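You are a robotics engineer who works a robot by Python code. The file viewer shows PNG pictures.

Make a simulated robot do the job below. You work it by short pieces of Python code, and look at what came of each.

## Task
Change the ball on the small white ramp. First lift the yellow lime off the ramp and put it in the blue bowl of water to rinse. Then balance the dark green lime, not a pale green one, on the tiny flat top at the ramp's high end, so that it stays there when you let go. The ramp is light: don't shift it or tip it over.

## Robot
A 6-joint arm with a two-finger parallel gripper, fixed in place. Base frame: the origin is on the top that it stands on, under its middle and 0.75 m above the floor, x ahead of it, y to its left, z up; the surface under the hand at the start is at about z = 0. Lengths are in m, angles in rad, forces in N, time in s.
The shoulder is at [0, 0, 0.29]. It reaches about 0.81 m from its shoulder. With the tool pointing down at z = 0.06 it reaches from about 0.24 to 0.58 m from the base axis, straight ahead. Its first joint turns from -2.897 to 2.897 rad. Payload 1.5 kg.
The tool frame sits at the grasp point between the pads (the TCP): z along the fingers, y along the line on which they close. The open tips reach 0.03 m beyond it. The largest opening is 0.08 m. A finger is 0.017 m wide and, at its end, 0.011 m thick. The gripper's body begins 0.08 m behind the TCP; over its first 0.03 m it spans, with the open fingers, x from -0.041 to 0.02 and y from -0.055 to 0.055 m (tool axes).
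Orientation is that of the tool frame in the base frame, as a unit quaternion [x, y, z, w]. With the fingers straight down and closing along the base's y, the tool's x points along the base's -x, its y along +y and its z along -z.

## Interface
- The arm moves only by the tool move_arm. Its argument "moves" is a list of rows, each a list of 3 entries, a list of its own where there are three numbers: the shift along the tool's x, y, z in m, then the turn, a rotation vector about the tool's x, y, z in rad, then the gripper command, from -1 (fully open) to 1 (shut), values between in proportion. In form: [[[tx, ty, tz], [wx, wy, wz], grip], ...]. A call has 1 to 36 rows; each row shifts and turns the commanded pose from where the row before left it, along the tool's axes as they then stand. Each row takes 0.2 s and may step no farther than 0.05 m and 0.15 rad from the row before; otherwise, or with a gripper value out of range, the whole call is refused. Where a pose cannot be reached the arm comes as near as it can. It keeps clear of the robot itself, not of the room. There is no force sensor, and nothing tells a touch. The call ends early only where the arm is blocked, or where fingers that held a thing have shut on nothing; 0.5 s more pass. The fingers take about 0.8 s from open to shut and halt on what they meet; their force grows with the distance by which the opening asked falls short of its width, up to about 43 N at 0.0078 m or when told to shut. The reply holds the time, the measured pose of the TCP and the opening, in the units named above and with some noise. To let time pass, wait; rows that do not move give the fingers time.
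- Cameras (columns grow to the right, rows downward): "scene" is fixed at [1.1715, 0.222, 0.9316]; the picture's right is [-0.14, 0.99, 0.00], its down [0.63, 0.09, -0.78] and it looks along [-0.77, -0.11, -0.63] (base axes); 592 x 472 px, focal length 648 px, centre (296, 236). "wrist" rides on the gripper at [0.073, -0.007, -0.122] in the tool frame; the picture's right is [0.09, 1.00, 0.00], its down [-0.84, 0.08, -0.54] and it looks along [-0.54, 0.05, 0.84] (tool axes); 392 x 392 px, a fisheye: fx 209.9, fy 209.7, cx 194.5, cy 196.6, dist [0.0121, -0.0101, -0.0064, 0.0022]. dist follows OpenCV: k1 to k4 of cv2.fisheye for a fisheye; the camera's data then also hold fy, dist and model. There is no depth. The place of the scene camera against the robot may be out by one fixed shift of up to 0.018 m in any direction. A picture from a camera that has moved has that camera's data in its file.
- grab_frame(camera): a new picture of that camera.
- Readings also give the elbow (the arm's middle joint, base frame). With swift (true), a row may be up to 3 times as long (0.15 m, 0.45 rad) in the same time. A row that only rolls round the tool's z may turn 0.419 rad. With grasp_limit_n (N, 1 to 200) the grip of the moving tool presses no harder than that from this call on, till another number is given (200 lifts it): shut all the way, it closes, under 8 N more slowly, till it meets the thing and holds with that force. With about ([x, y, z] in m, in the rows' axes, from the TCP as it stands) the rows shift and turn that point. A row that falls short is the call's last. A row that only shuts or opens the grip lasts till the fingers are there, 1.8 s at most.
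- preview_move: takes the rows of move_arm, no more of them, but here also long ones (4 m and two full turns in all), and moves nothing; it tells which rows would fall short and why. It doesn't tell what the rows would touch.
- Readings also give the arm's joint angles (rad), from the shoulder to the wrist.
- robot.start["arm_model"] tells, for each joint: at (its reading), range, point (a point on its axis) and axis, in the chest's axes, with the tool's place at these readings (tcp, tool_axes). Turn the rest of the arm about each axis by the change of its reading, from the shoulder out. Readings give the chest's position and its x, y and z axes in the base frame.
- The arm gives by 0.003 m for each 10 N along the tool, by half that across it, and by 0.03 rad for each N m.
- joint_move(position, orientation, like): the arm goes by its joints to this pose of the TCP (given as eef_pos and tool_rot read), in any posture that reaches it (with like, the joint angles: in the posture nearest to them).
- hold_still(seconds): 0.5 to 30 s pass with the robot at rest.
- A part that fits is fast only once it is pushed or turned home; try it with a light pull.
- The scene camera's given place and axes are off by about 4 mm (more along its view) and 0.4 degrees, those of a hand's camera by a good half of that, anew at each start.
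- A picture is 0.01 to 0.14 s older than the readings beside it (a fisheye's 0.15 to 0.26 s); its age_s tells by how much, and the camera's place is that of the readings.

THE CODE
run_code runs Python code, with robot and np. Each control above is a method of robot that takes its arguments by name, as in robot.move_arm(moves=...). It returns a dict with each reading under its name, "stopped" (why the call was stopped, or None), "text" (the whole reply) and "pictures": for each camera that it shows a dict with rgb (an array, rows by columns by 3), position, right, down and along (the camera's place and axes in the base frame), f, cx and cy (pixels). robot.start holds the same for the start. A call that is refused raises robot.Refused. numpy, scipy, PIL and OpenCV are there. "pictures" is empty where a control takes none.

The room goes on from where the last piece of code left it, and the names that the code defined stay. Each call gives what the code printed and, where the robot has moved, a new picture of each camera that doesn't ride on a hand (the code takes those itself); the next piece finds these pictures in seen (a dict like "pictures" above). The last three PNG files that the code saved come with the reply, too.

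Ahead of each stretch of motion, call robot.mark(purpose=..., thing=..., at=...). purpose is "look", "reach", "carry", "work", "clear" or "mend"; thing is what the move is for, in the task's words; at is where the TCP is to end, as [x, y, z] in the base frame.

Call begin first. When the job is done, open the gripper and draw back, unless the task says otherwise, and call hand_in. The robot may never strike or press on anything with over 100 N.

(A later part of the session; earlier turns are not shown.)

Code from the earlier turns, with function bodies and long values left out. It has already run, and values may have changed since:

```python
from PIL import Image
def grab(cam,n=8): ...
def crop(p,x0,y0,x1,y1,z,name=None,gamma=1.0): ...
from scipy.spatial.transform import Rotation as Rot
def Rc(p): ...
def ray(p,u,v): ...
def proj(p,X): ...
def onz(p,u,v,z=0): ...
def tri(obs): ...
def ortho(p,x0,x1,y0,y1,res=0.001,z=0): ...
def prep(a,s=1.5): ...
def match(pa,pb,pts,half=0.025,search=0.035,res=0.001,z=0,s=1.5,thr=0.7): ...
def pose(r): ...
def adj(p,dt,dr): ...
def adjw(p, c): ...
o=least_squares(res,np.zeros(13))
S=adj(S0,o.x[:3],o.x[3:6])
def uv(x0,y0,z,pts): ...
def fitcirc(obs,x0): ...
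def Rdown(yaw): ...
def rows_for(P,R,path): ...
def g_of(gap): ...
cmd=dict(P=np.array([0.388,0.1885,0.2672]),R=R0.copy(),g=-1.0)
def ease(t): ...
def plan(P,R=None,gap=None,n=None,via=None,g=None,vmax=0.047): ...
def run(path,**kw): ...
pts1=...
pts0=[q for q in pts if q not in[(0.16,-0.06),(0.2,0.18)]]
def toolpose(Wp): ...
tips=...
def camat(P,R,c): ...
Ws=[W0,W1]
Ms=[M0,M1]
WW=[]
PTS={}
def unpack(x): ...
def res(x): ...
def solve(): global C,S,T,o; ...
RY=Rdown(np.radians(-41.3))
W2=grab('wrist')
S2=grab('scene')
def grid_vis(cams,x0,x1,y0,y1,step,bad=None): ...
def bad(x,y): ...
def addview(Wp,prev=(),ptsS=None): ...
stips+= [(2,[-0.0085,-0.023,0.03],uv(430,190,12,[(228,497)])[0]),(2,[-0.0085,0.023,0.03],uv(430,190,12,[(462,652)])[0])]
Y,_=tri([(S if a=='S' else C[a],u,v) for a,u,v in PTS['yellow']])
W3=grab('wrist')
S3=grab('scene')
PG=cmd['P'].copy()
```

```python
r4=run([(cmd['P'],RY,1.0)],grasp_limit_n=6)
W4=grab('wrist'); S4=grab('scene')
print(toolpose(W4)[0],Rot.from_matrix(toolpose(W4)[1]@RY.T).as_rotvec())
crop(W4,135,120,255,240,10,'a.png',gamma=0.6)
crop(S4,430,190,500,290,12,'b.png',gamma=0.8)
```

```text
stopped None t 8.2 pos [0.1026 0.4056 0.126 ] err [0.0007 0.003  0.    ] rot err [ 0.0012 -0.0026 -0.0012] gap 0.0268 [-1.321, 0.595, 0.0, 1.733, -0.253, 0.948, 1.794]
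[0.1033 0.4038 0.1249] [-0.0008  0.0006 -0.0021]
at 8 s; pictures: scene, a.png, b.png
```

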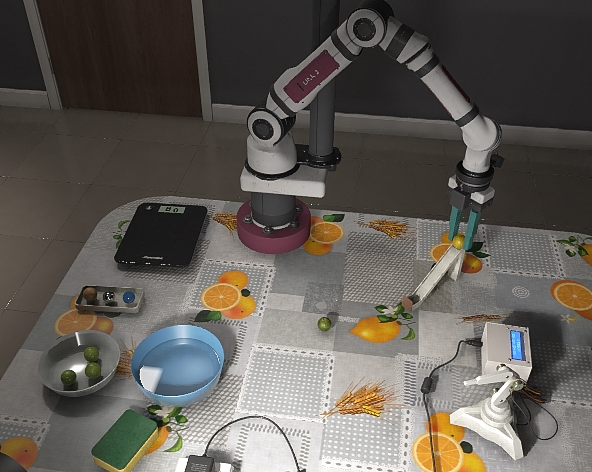

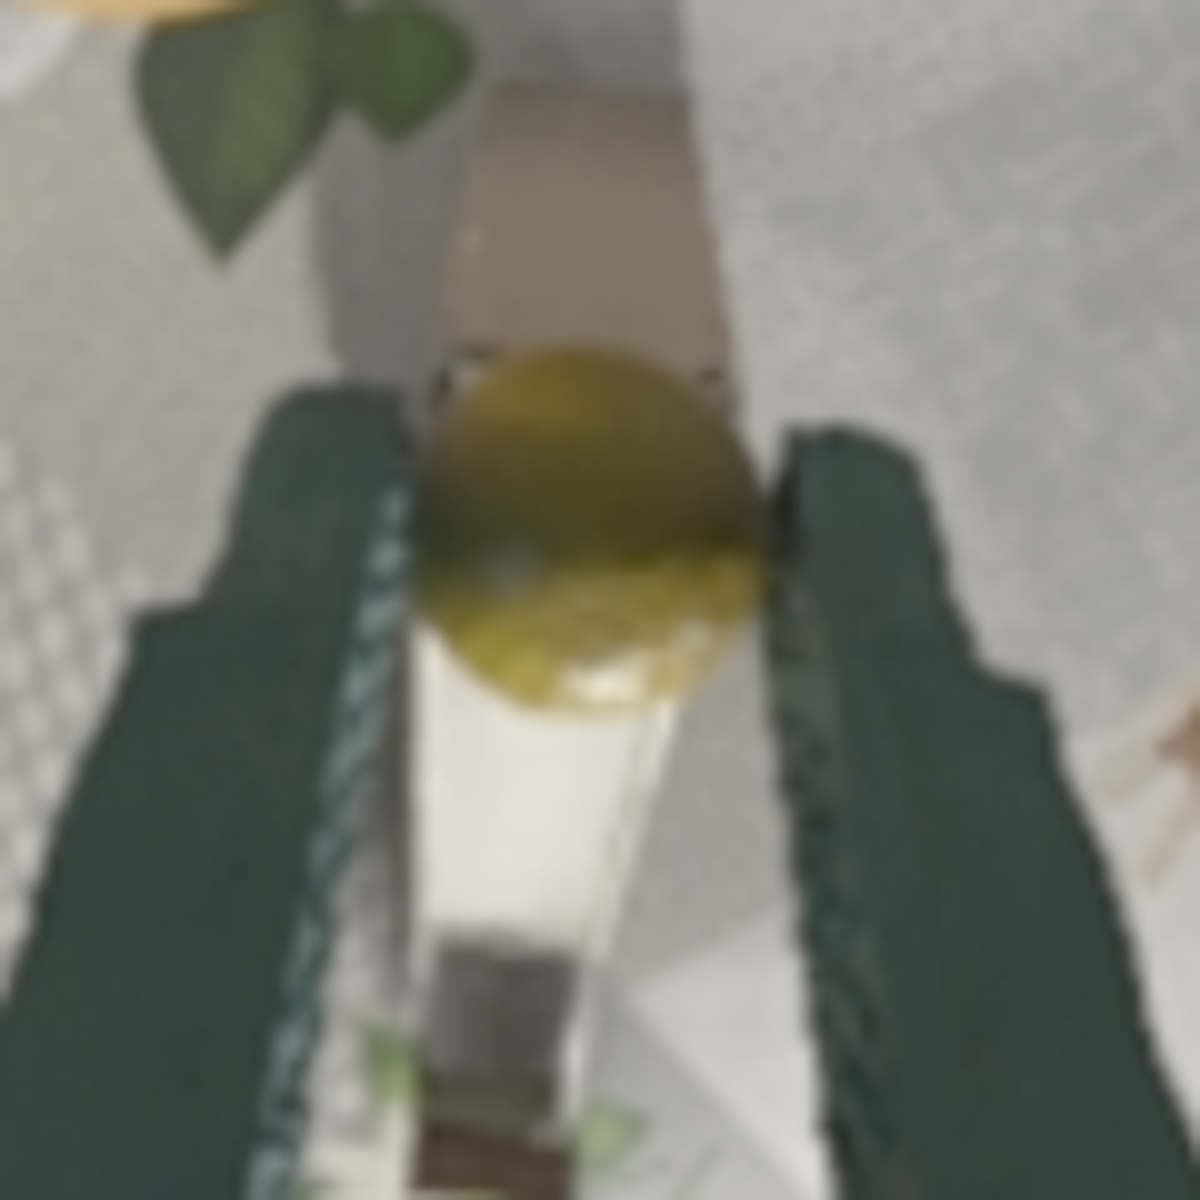

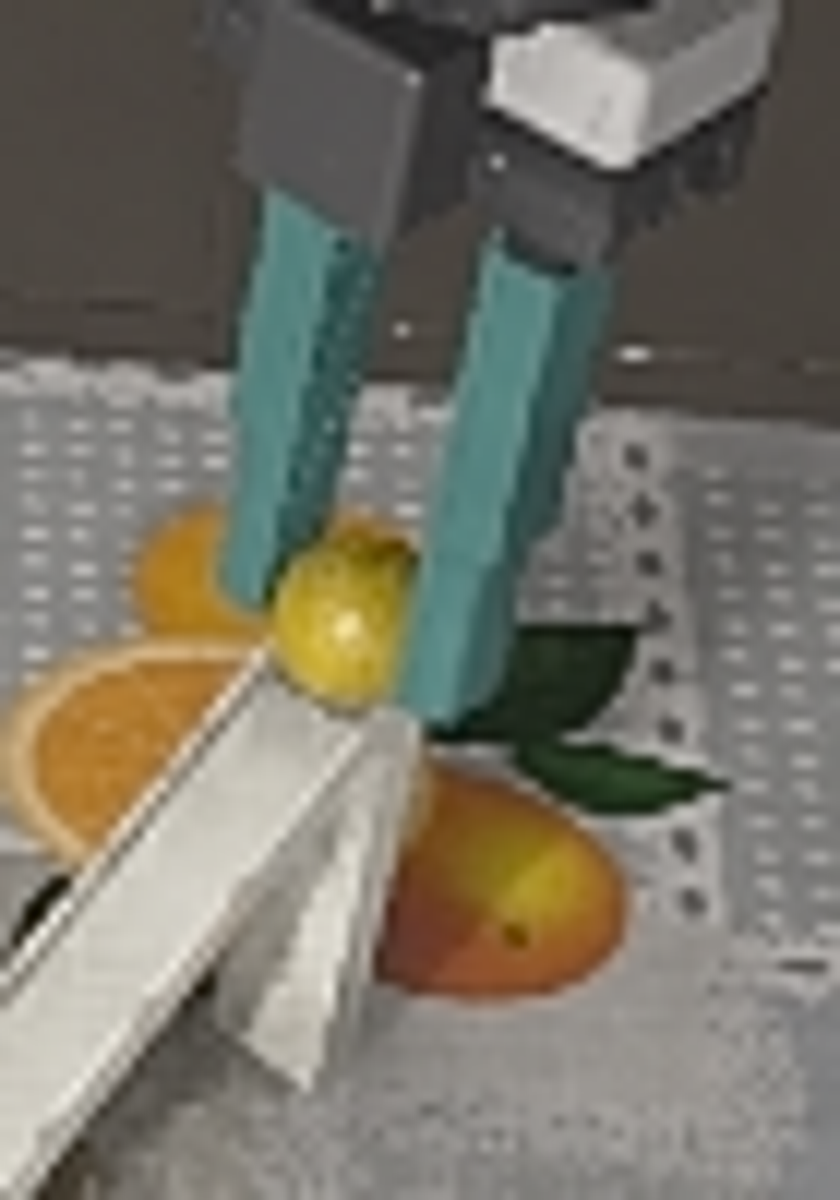

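```python
robot.mark(purpose='carry',thing='yellow lime',at=[0.441,-0.096,0.05])
r5=run(plan(PG+[0.010,-0.009,0.05],RY,n=5,via=[PG+[0,0,0.035]]))
W5=grab('wrist'); S5=grab('scene')
print(toolpose(W5)[0],Rot.from_matrix(toolpose(W5)[1]@RY.T).as_rotvec())
crop(W5,150,95,250,195,12,'a.png',gamma=0.8)
crop(S5,430,200,490,290,14,'b.png',gamma=1)
```

```text
stopped None t 9.6 pos [0.1123 0.3956 0.1759] err [ 0.0004  0.002  -0.0001] rot err [ 0.0012 -0.0026 -0.0012] gap 0.027 [-1.295, 0.485, 0.0, 1.712, -0.3, 1.107, 1.717]
[0.1106 0.3942 0.1765] [ 0.0008  0.0004 -0.0029]
at 10 s; pictures: scene, a.png, b.png
```

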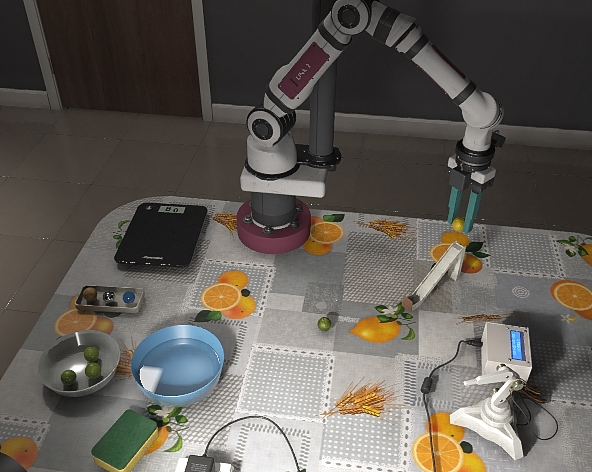

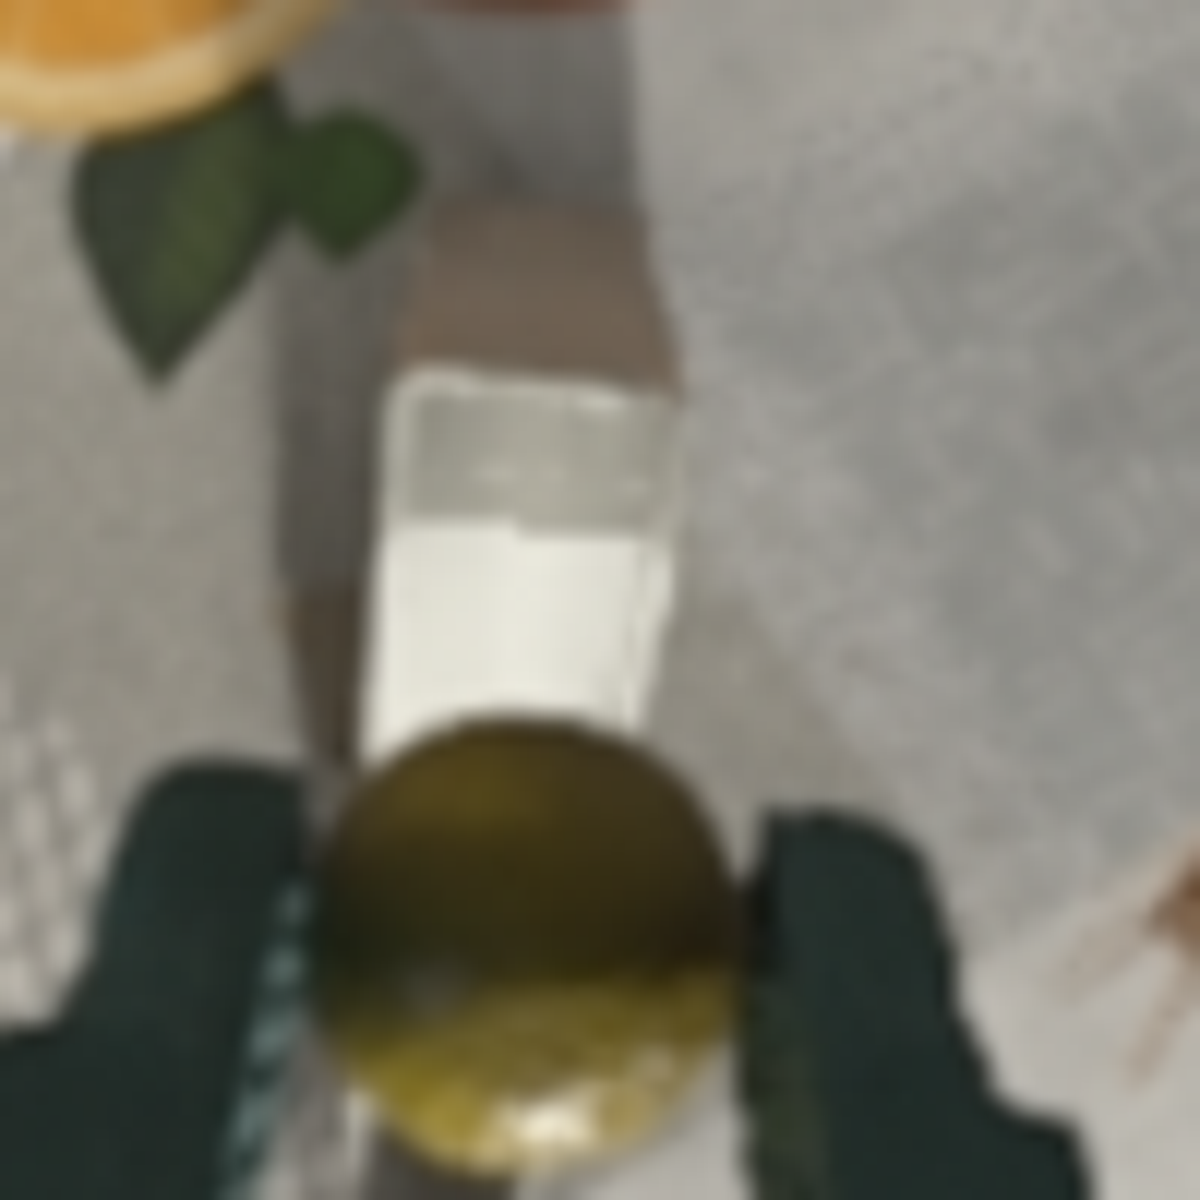

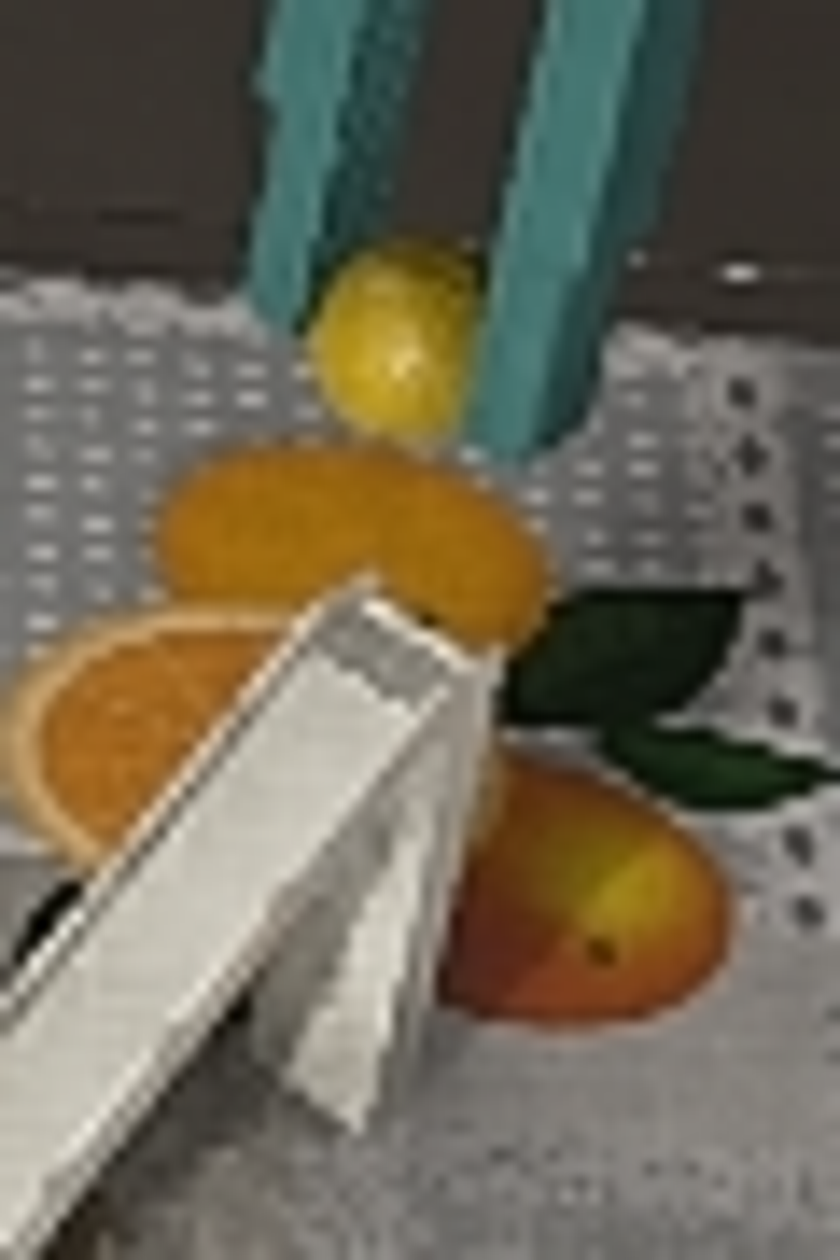

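```python
r6=run(plan([0.300,0.113,0.135],RY,via=[[0.18,0.293,0.18]]))
W6=grab('wrist'); S6=grab('scene')
crop(W6,0,0,392,392,3,'a.png',gamma=1)
c6=camat(*toolpose(W6),o.x[6:12]); u,v=proj(c6,[0.289,0.148,0.014]).astype(int); print(u,v)
crop(W6,u-35,v-35,u+35,v+35,12,'b.png',gamma=1)
```

```text
stopped None t 12.3 pos [0.3009 0.1147 0.1347] err [ 0.0009  0.0017 -0.0003] rot err [ 0.0012 -0.0026 -0.0012] gap 0.027 [-0.361, 0.337, 0.0, 2.149, -0.195, 0.761, 0.885]
213 112
at 12 s; pictures: scene, a.png, b.png
```

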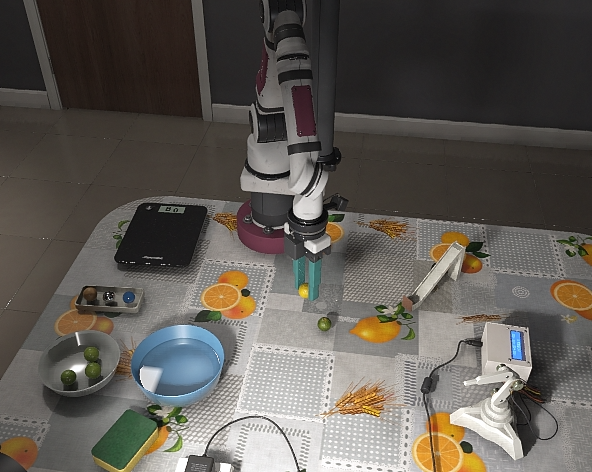

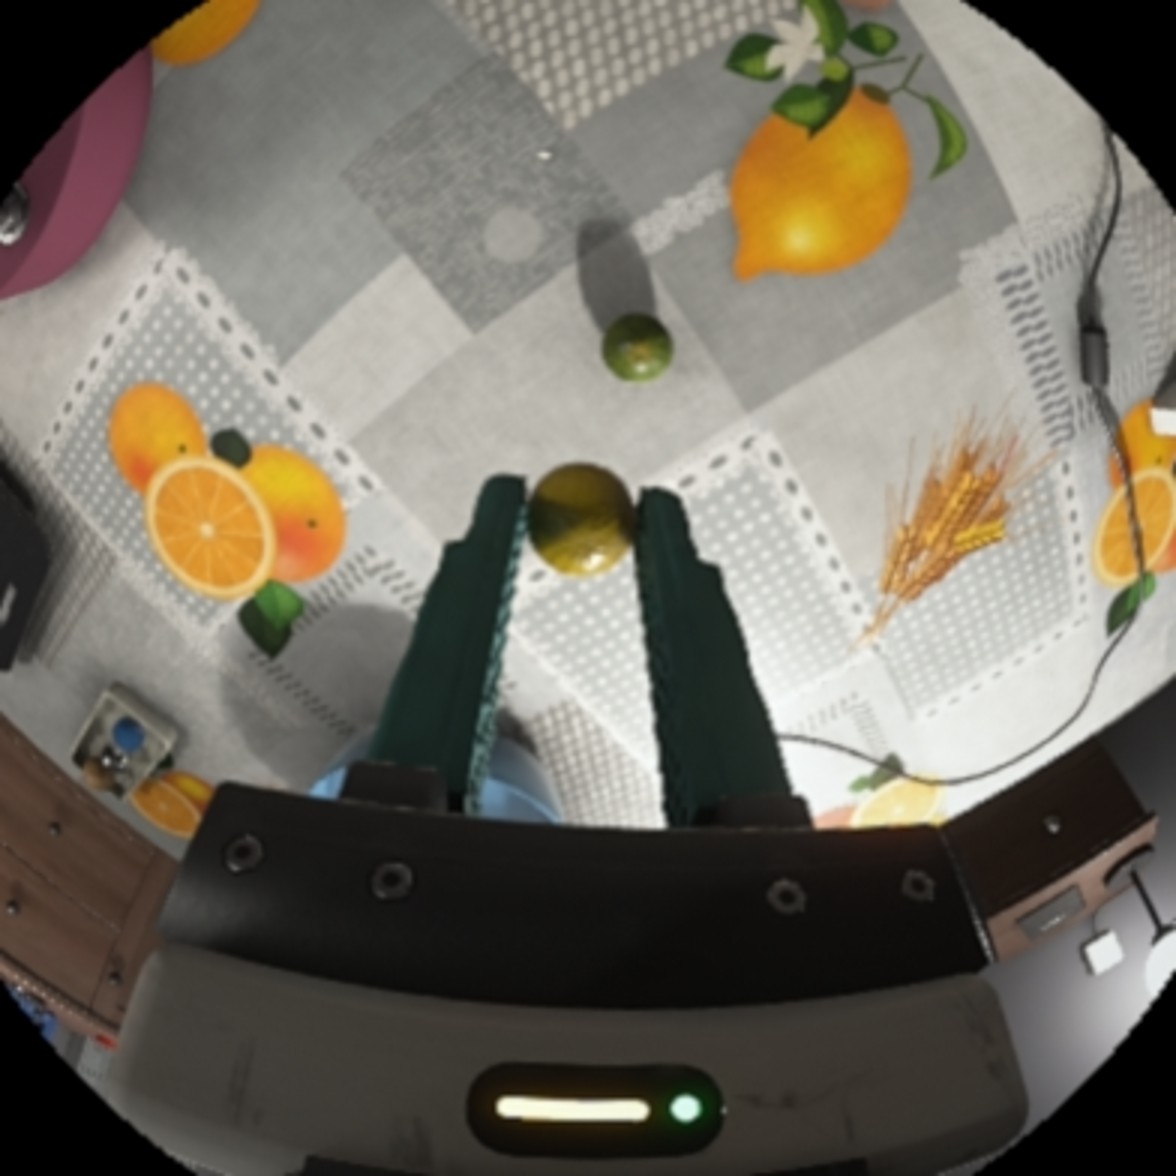

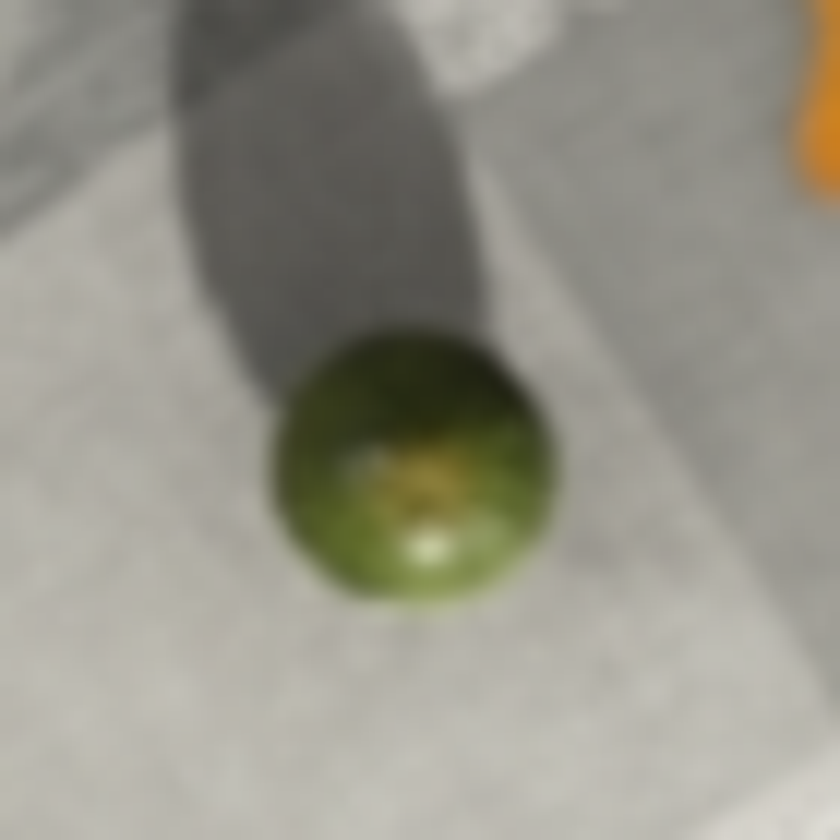

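```python
r7=run(plan([0.441,-0.096,0.105],RY,via=[[0.42,-0.065,0.135]]))
W7=grab('wrist'); S7=grab('scene')
crop(W7,0,0,392,392,3,'a.png',gamma=1)
c7=camat(*toolpose(W7),o.x[6:12]); u,v=proj(c7,[0.456,-0.276,0.014]).astype(int); print(u,v)
crop(W7,u-45,v-45,u+45,v+45,12,'b.png',gamma=1)
```

```text
stopped stopped in row 5: the held thing left the tool; the commanded pose is now the measured one t 14.1 pos [0.3566 0.0287 0.1332] err [-0.0844  0.1247  0.0282] rot err [ 0.0012 -0.0026  0.0014] gap 0.0001 [-0.077, 0.428, 0.0, 2.0, -0.213, 0.827, 0.579]
101 268
at 14 s; pictures: scene, a.png, b.png
```

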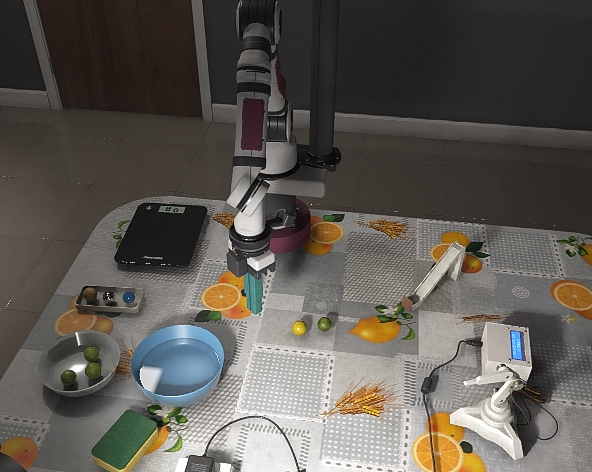

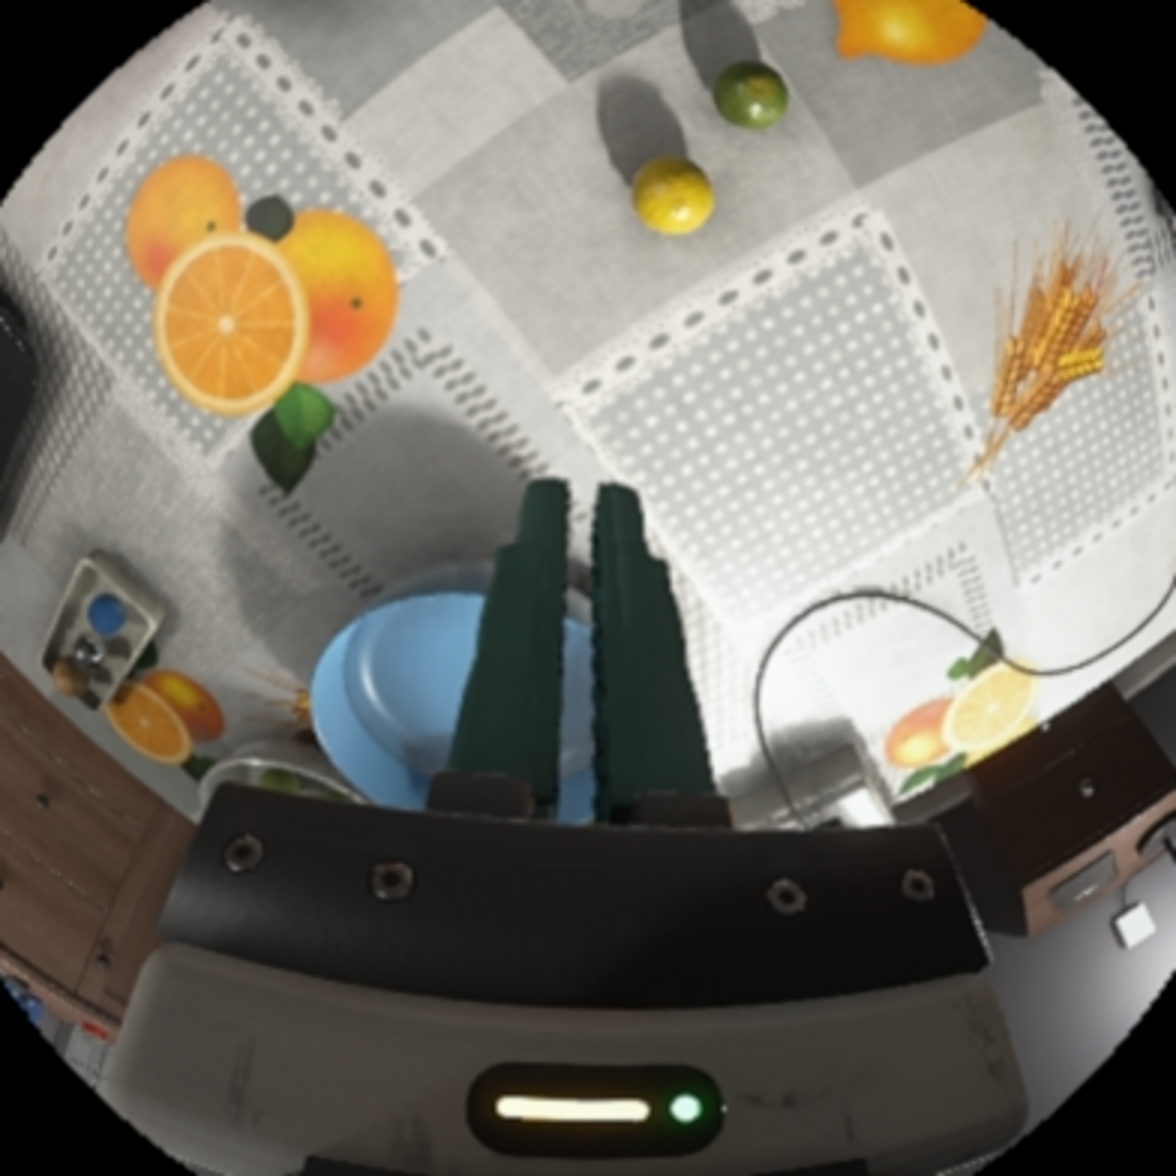

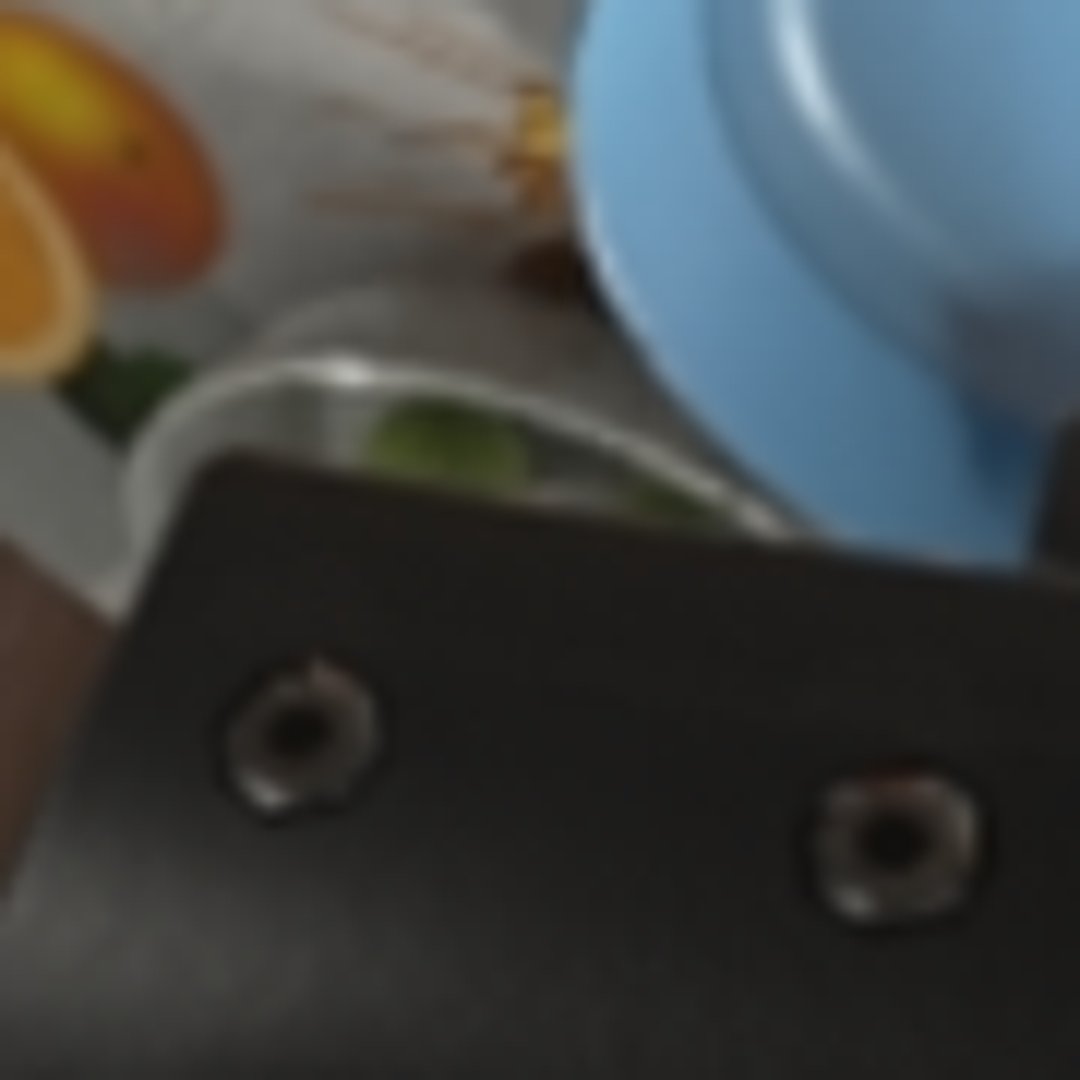

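```python
print(r7['text'])
im=Image.new('RGB',(1680,1120))
for k,Wp in enumerate([W4,W5,W6]): im.paste(crop(Wp,159,138,229,208,8,gamma=0.5),(560*k,0))
for k,(Sp,u,v) in enumerate([(S4,460,238),(S5,459,221),(S6,304,287)]): im.paste(crop(Sp,u-20,v-20,u+20,v+20,14,gamma=0.8),(560*k,560))
im.save('a.png')
crop(W7,195,10,275,90,12,'b.png'); crop(S7,285,305,345,345,16,'c.png')
```

```text
clock: 14.1
eef_pos: [0.3566, 0.0287, 0.1332]
tool_rot: [0.352, 0.936, 0.001, 0.001]
finger_gap: 0.0001
joint angles: [-0.077, 0.428, 0.0, 2.0, -0.213, 0.827, 0.579]
elbow: [0.1502, 0.0114, 0.5533]
joints allow a turn about the tool's z of: [2.443, -3.491]
chest position: [0.0, 0.0006, 0.289]
chest axes: [[1.0, 0.0, 0.0], [0.0, 1.0, 0.0], [0.0, 0.0, 1.0]]
stopped in row 5: the held thing left the tool; the commanded pose is now the measured one
at 14 s; pictures: a.png, b.png, c.png
```

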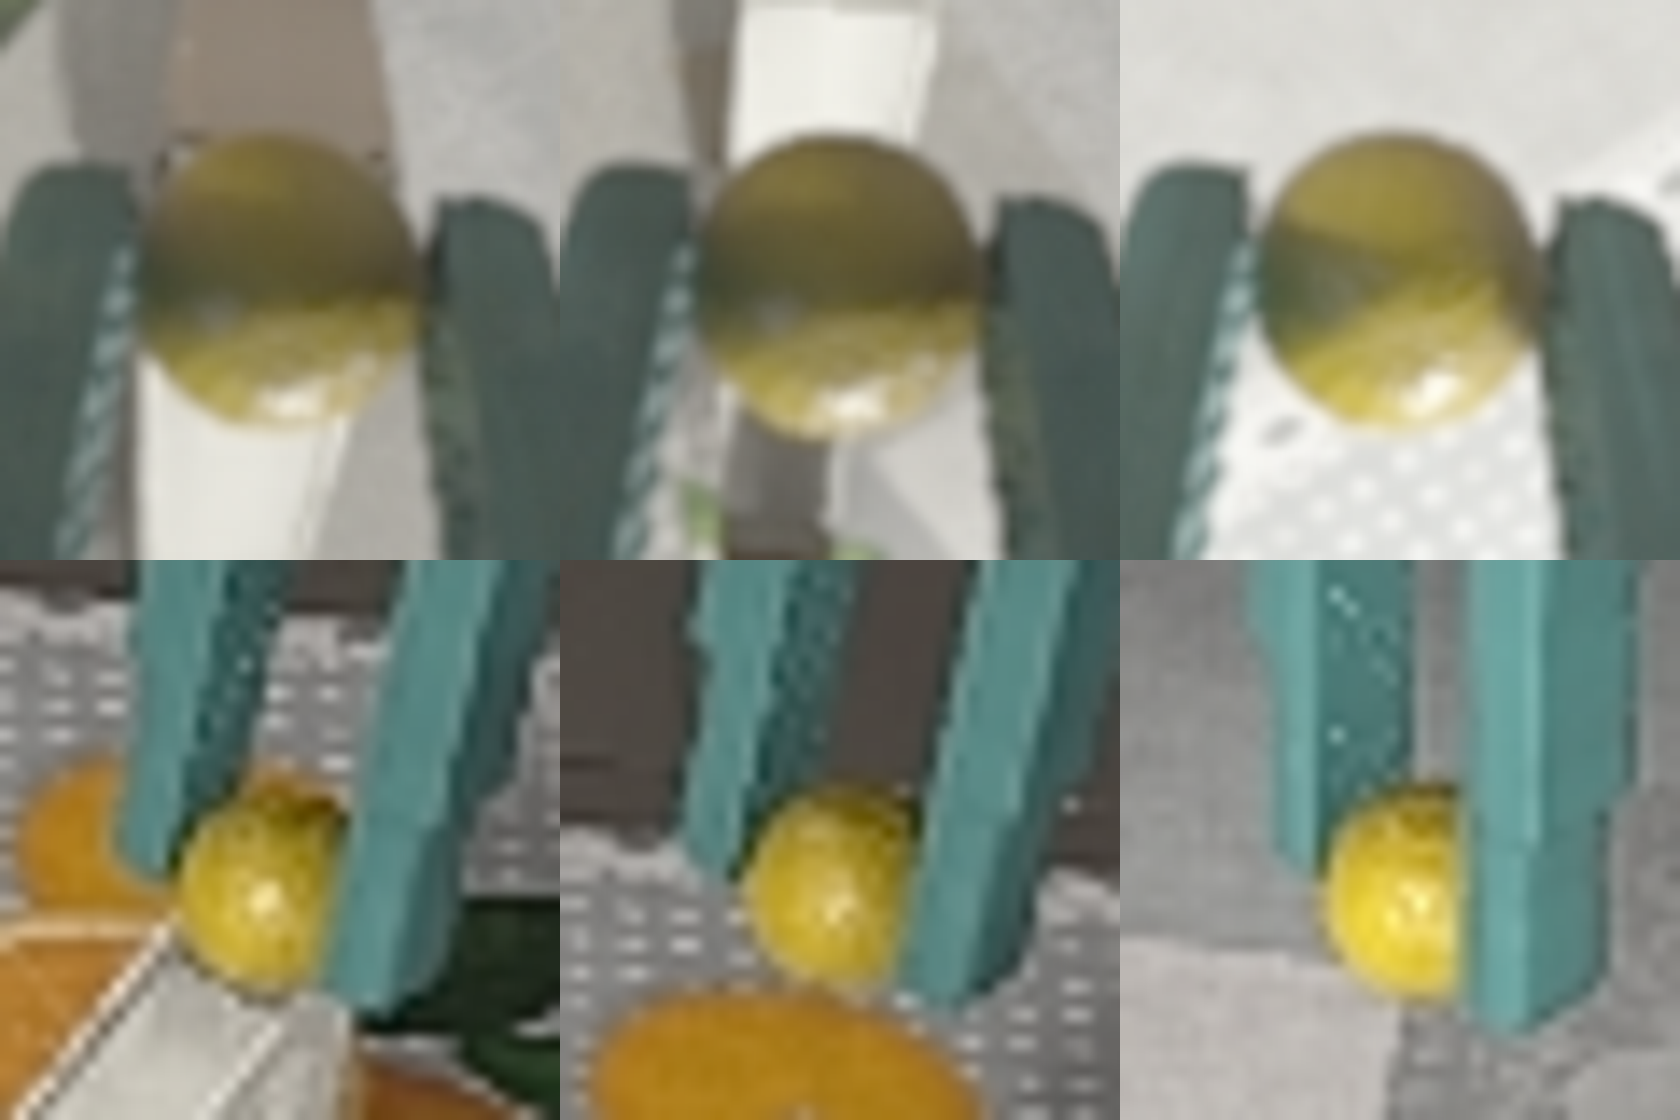

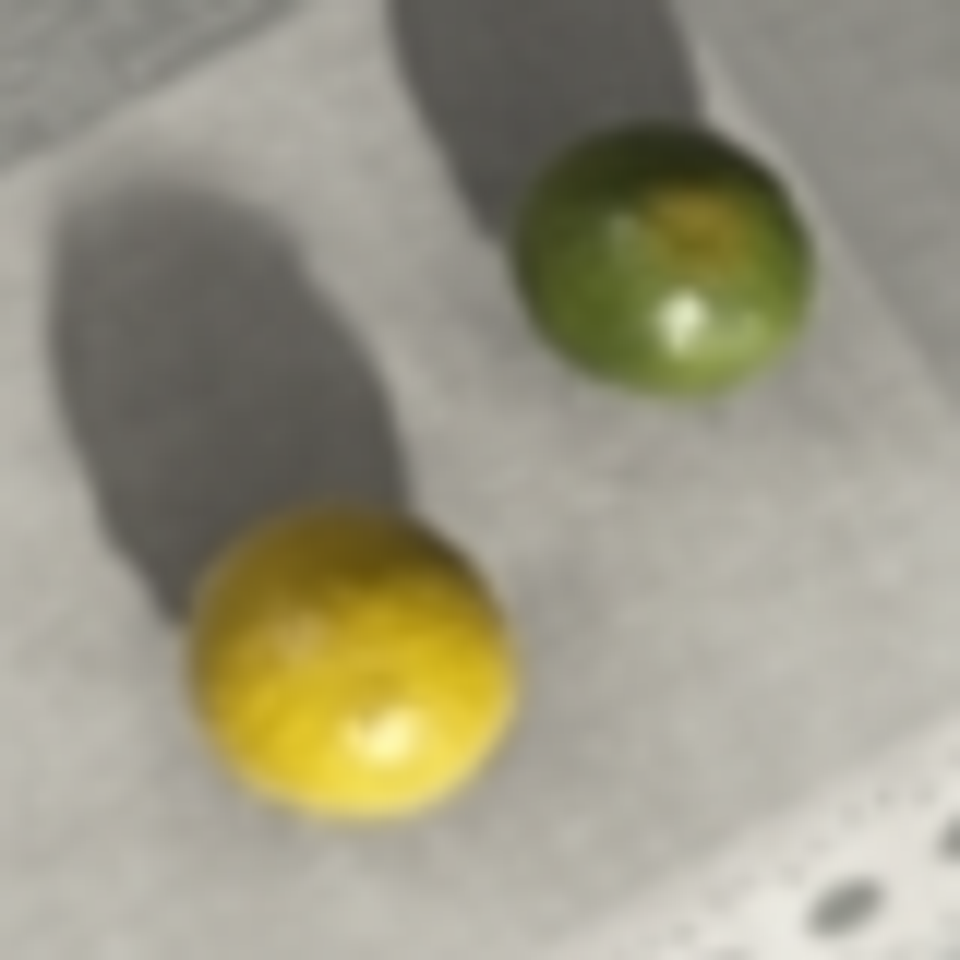

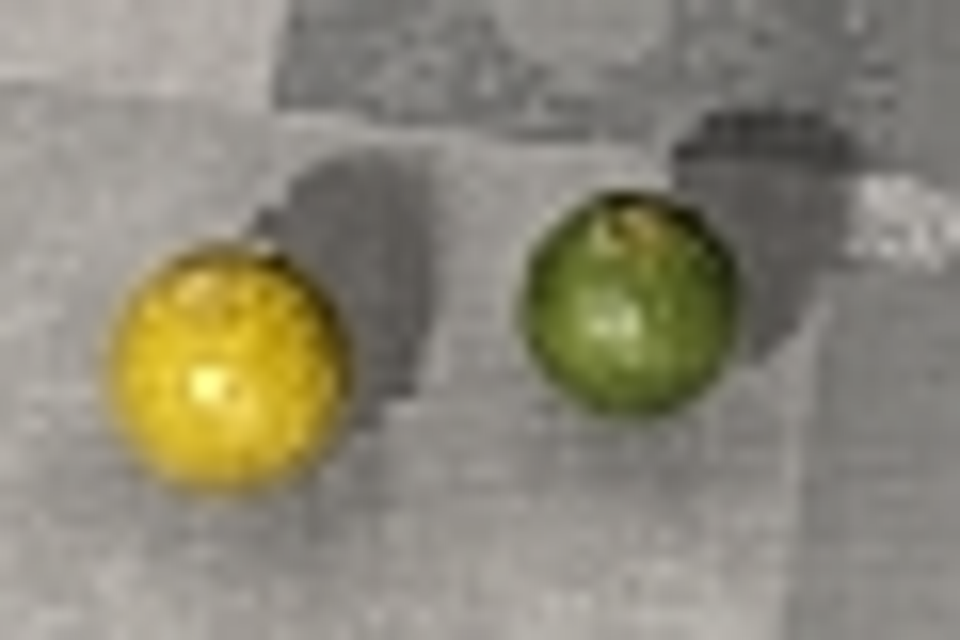

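```python
def bad2(x,y):
    return bad(x,y) or np.hypot(x-0.28,y-0.13)<0.075 or np.hypot(x-0.43,y+0.096)<0.14 or y<-0.15
ptsA=pts0+[(0.13,0.10),(0.13,0.02),(0.4,0.02),(0.35,0.1),(0.42,0.175),(0.5,0.1)]
i6=addview(W6,[],ptsS=ptsA); i7=addview(W7,[],ptsS=ptsA); print(len(Ms[i6]),len(Ms[i7]))
PTS['green']=[('S',*uv(285,305,16,[(633,305)])[0]),(0,175.4,58.2),(i6,*uv(213-35,112-35,12,[(415,467)])[0]),(i7,*uv(195,10,12,[(663,260)])[0])]
PTS['y2']=[('S',*uv(285,305,16,[(231,370)])[0]),(i7,*uv(195,10,12,[(353,663)])[0])]
solve()
def pt(k): return tri([(S if a=='S' else C[a],u,v) for a,u,v in PTS[k]])[0]
print('true tool',T[i6][0],'cmd',[0.3,0.113,0.135],T[i7][0],Rot.from_matrix(T[i7][1]@RY.T).as_rotvec())
cmd['P']=T[i7][0].copy(); cmd['R']=RY
Y2=pt('y2')
robot.mark(purpose='mend',thing='yellow lime',at=[float(Y2[0]),float(Y2[1]),0.033])
r8=run(plan([Y2[0],Y2[1],0.072],RY,gap=0.046,n=7,via=[[Y2[0]+0.005,Y2[1]-0.007,0.115]]))
W8=grab('wrist'); S8=grab('scene')
print(toolpose(W8)[0],Rot.from_matrix(toolpose(W8)[1]@RY.T).as_rotvec())
crop(W8,135,90,255,210,10,'a.png',gamma=0.8)
crop(S8,270,270,345,345,12,'b.png',gamma=1)
```

```text
3 11
cost 61.73039840797725 326 
scene [-0.0099 -0.0072  0.0134  0.0043  0.0012 -0.0014] 
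mount [-0.0012  0.001   0.0017  0.0015 -0.0054 -0.0057] 
misc [-0.0005 -0.0008  0.0014 -0.0008] 
 [[ 0.0003  0.0002  0.0004 -0.0014  0.0002 -0.0014]
 [ 0.0005 -0.0002  0.0014 -0.0007 -0.0037  0.0012]
 [-0.     -0.0006 -0.0006 -0.0004  0.0002 -0.0005]
 [-0.0009  0.0024 -0.0003  0.0013  0.0016  0.0015]
 [ 0.0001 -0.0007 -0.0004 -0.0002 -0.0008 -0.0003]]
yellow (array([0.1016, 0.4025, 0.1011]), [array([0.04, 0.02]), array([ 0.15, -0.23]), array([-0.27,  0.32])])
green (array([0.2893, 0.1479, 0.0146]), [array([-0.11, -0.08]), array([0.06, 0.07]), array([ 0.15, -0.2 ]), array([-0.09,  0.11])])
y2 (array([0.3074, 0.1013, 0.0147]), [array([ 0.03, -0.01]), array([-0.04,  0.04])])
true tool [0.2982 0.1156 0.1342] cmd [0.3, 0.113, 0.135] [0.3569 0.0258 0.1322] [ 0.0013 -0.0013 -0.0022]
stopped None t 16.0 pos [0.3086 0.1024 0.0728] err [0.0012 0.0011 0.0008] rot err [-0.0007 -0.0019  0.0014] gap 0.0456 [-0.325, 0.515, 0.0, 2.168, -0.136, 0.527, 0.913]
[0.3072 0.1032 0.0728] [-0.0001 -0.0001 -0.0002]
at 16 s; pictures: scene, a.png, b.png
```

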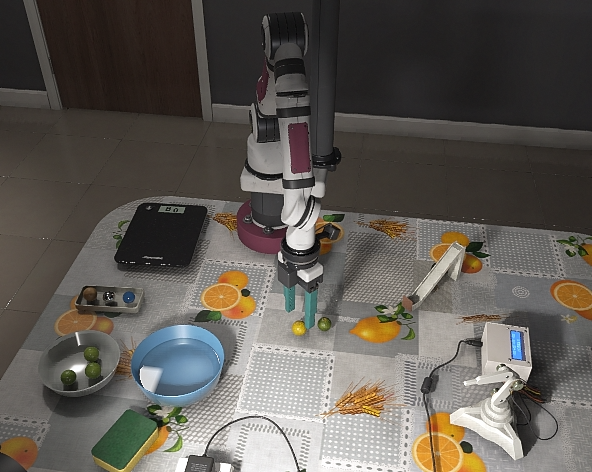

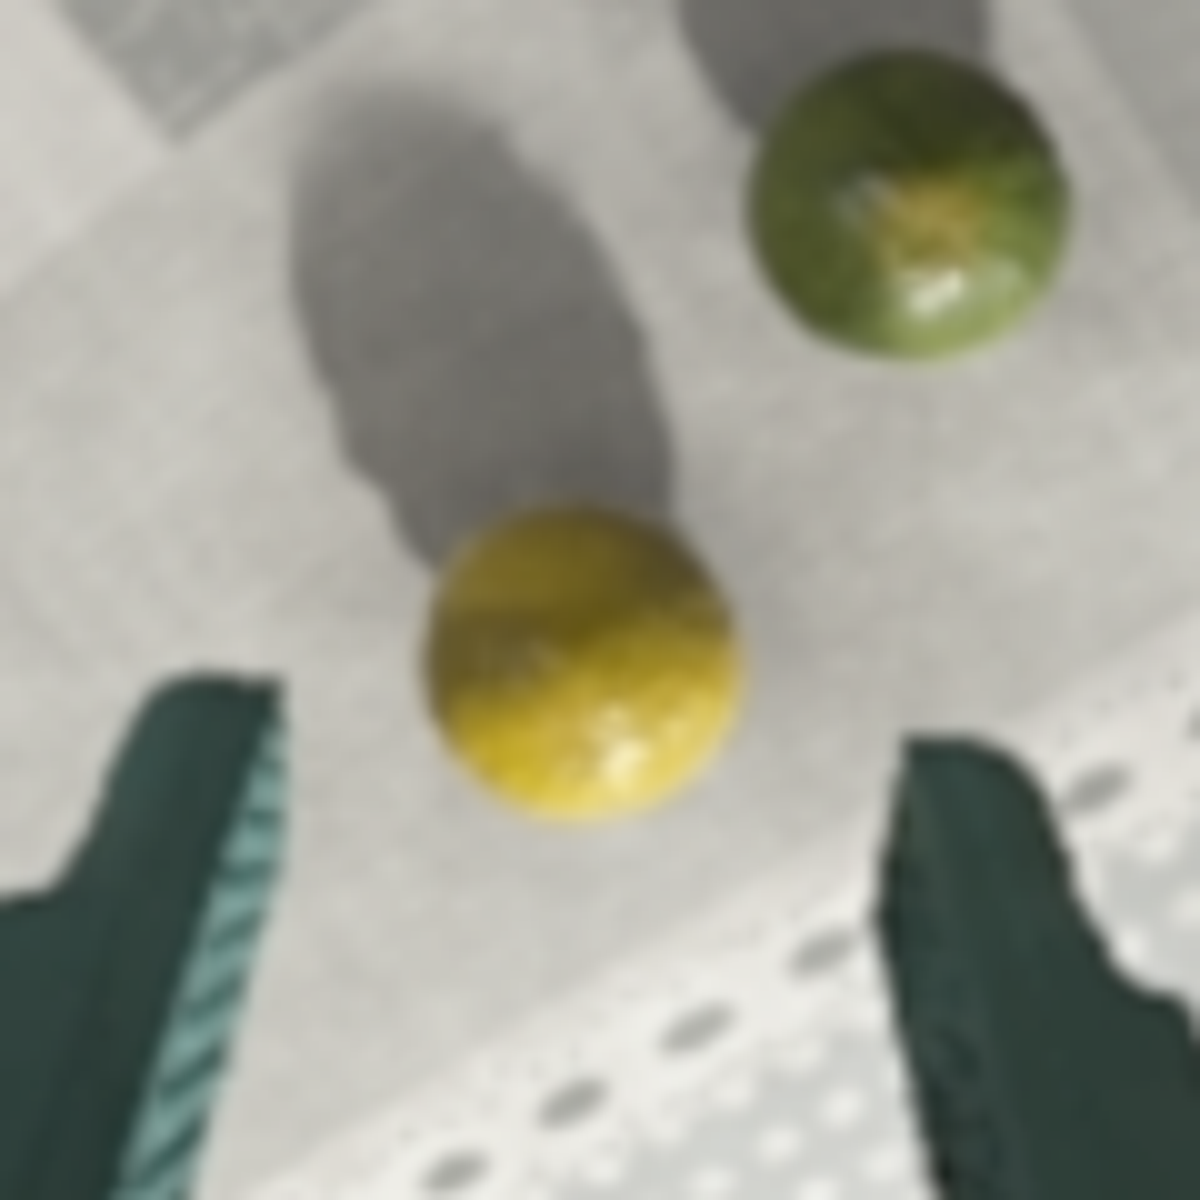

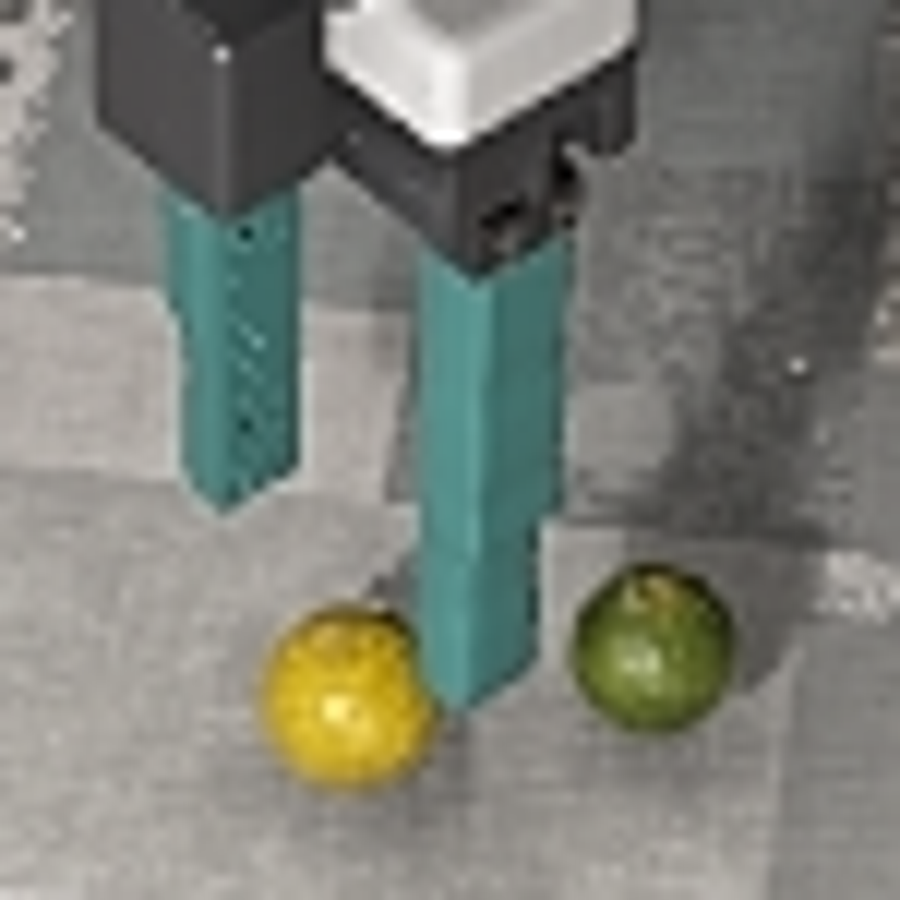

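```python
i8=addview(W8,[],ptsS=ptsA); print(len(Ms[i8]))
for j in (i6,i7):
    c=camat(*toolpose(W8),o.x[6:12]); c['rgb']=W8['rgb']
    M=match(C[j],c,grid_vis([C[j],c],0.1,0.55,-0.15,0.4,0.035,bad2),half=0.02,search=0.005,thr=0.9); WW.append((j,i8,M)); print(len(M))
M=match(C[0],C[i6],grid_vis([C[0],C[i6]],0.1,0.55,-0.15,0.4,0.035,bad2),half=0.02,search=0.005,thr=0.9); WW.append((0,i6,M)); print(len(M))
PTS['green'].append((i8,*uv(135,90,10,[(910,205)])[0])); PTS['y2'].append((i8,*uv(135,90,10,[(584,662)])[0]))
stips+=[(i8,[-0.0077,-0.0245,0.03],uv(270,270,12,[(225,519)])[0]),(i8,[0.0077,-0.0245,0.03],uv(270,270,12,[(300,468)])[0]),(i8,[-0.0077,0.0245,0.03],uv(270,270,12,[(422,683)])[0])]
solve()
yt=T[i8][1].T@(pt('y2')-T[i8][0]); print(yt,T[i8][0],'diam',32.3/209.9*np.linalg.norm(pt('y2')-C[i8]['position']),32/209.9*np.linalg.norm(pt('green')-C[i8]['position']))
```

```text
11
44
35
37
cost 156.05074073154162 596 
scene [-0.0113 -0.0058  0.0136  0.0038  0.0004 -0.0006] 
mount [-0.0016  0.001   0.0021  0.0017 -0.0051 -0.0056] 
misc [-0.0005 -0.0008  0.0013 -0.0009] 
 [[ 0.0001  0.0008  0.0006 -0.0024  0.0007 -0.0015]
 [ 0.0006 -0.0002  0.0016 -0.0007 -0.0035  0.0016]
 [ 0.     -0.0005 -0.0003 -0.0005  0.0003 -0.    ]
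 [-0.0015  0.0031 -0.0004  0.0037  0.0023 -0.0001]
 [-0.0001 -0.0004 -0.0002  0.0008 -0.0012  0.0015]
 [ 0.0004 -0.0009 -0.0007 -0.0023 -0.0012 -0.001 ]]
yellow (array([0.1018, 0.4024, 0.1012]), [array([0.03, 0.02]), array([ 0.16, -0.24]), array([-0.26,  0.33])])
green (array([0.289 , 0.1484, 0.0142]), [array([-0.01,  0.  ]), array([ 0.18, -0.03]), array([-0.01,  0.05]), array([-0.  , -0.03]), array([-0.21,  0.22])])
y2 (array([0.3073, 0.1016, 0.0146]), [array([0.03, 0.02]), array([ 0.03, -0.03]), array([-0.1 ,  0.07])])
[-0.     -0.0006  0.0575] [0.3076 0.1022 0.0722] diam 0.029447766073081735 0.02774574287973624
at 16 s; pictures: none, as the robot has not moved
```

```python
path=plan(cmd['P']+RY@[0,-0.0006,0.039],RY,n=5)
r9=run(path)
W9=grab('wrist')
r10=run([(cmd['P'],RY,1.0)],grasp_limit_n=20)
W10=grab('wrist'); S10=grab('scene')
im=Image.new('RGB',(1600,800)); im.paste(crop(W9,155,135,235,215,10,gamma=0.6),(0,0)); im.paste(crop(W10,155,135,235,215,10,gamma=0.6),(800,0)); im.save('a.png')
crop(S10,270,270,345,345,12,'b.png',gamma=1)
```

```text
stopped None t 17.4 pos [0.3079 0.1028 0.0352] err [0.0009 0.002  0.0022] rot err [-0.0007 -0.0019  0.0014] gap 0.0456 [-0.323, 0.635, 0.0, 2.166, -0.099, 0.391, 0.946]
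stopped None t 19.1 pos [0.3077 0.1037 0.0341] err [0.0007 0.0029 0.0011] rot err [-0.0007 -0.0019  0.0014] gap 0.0262 [-0.323, 0.637, 0.0, 2.164, -0.099, 0.391, 0.946]
at 19 s; pictures: scene, a.png, b.png
```

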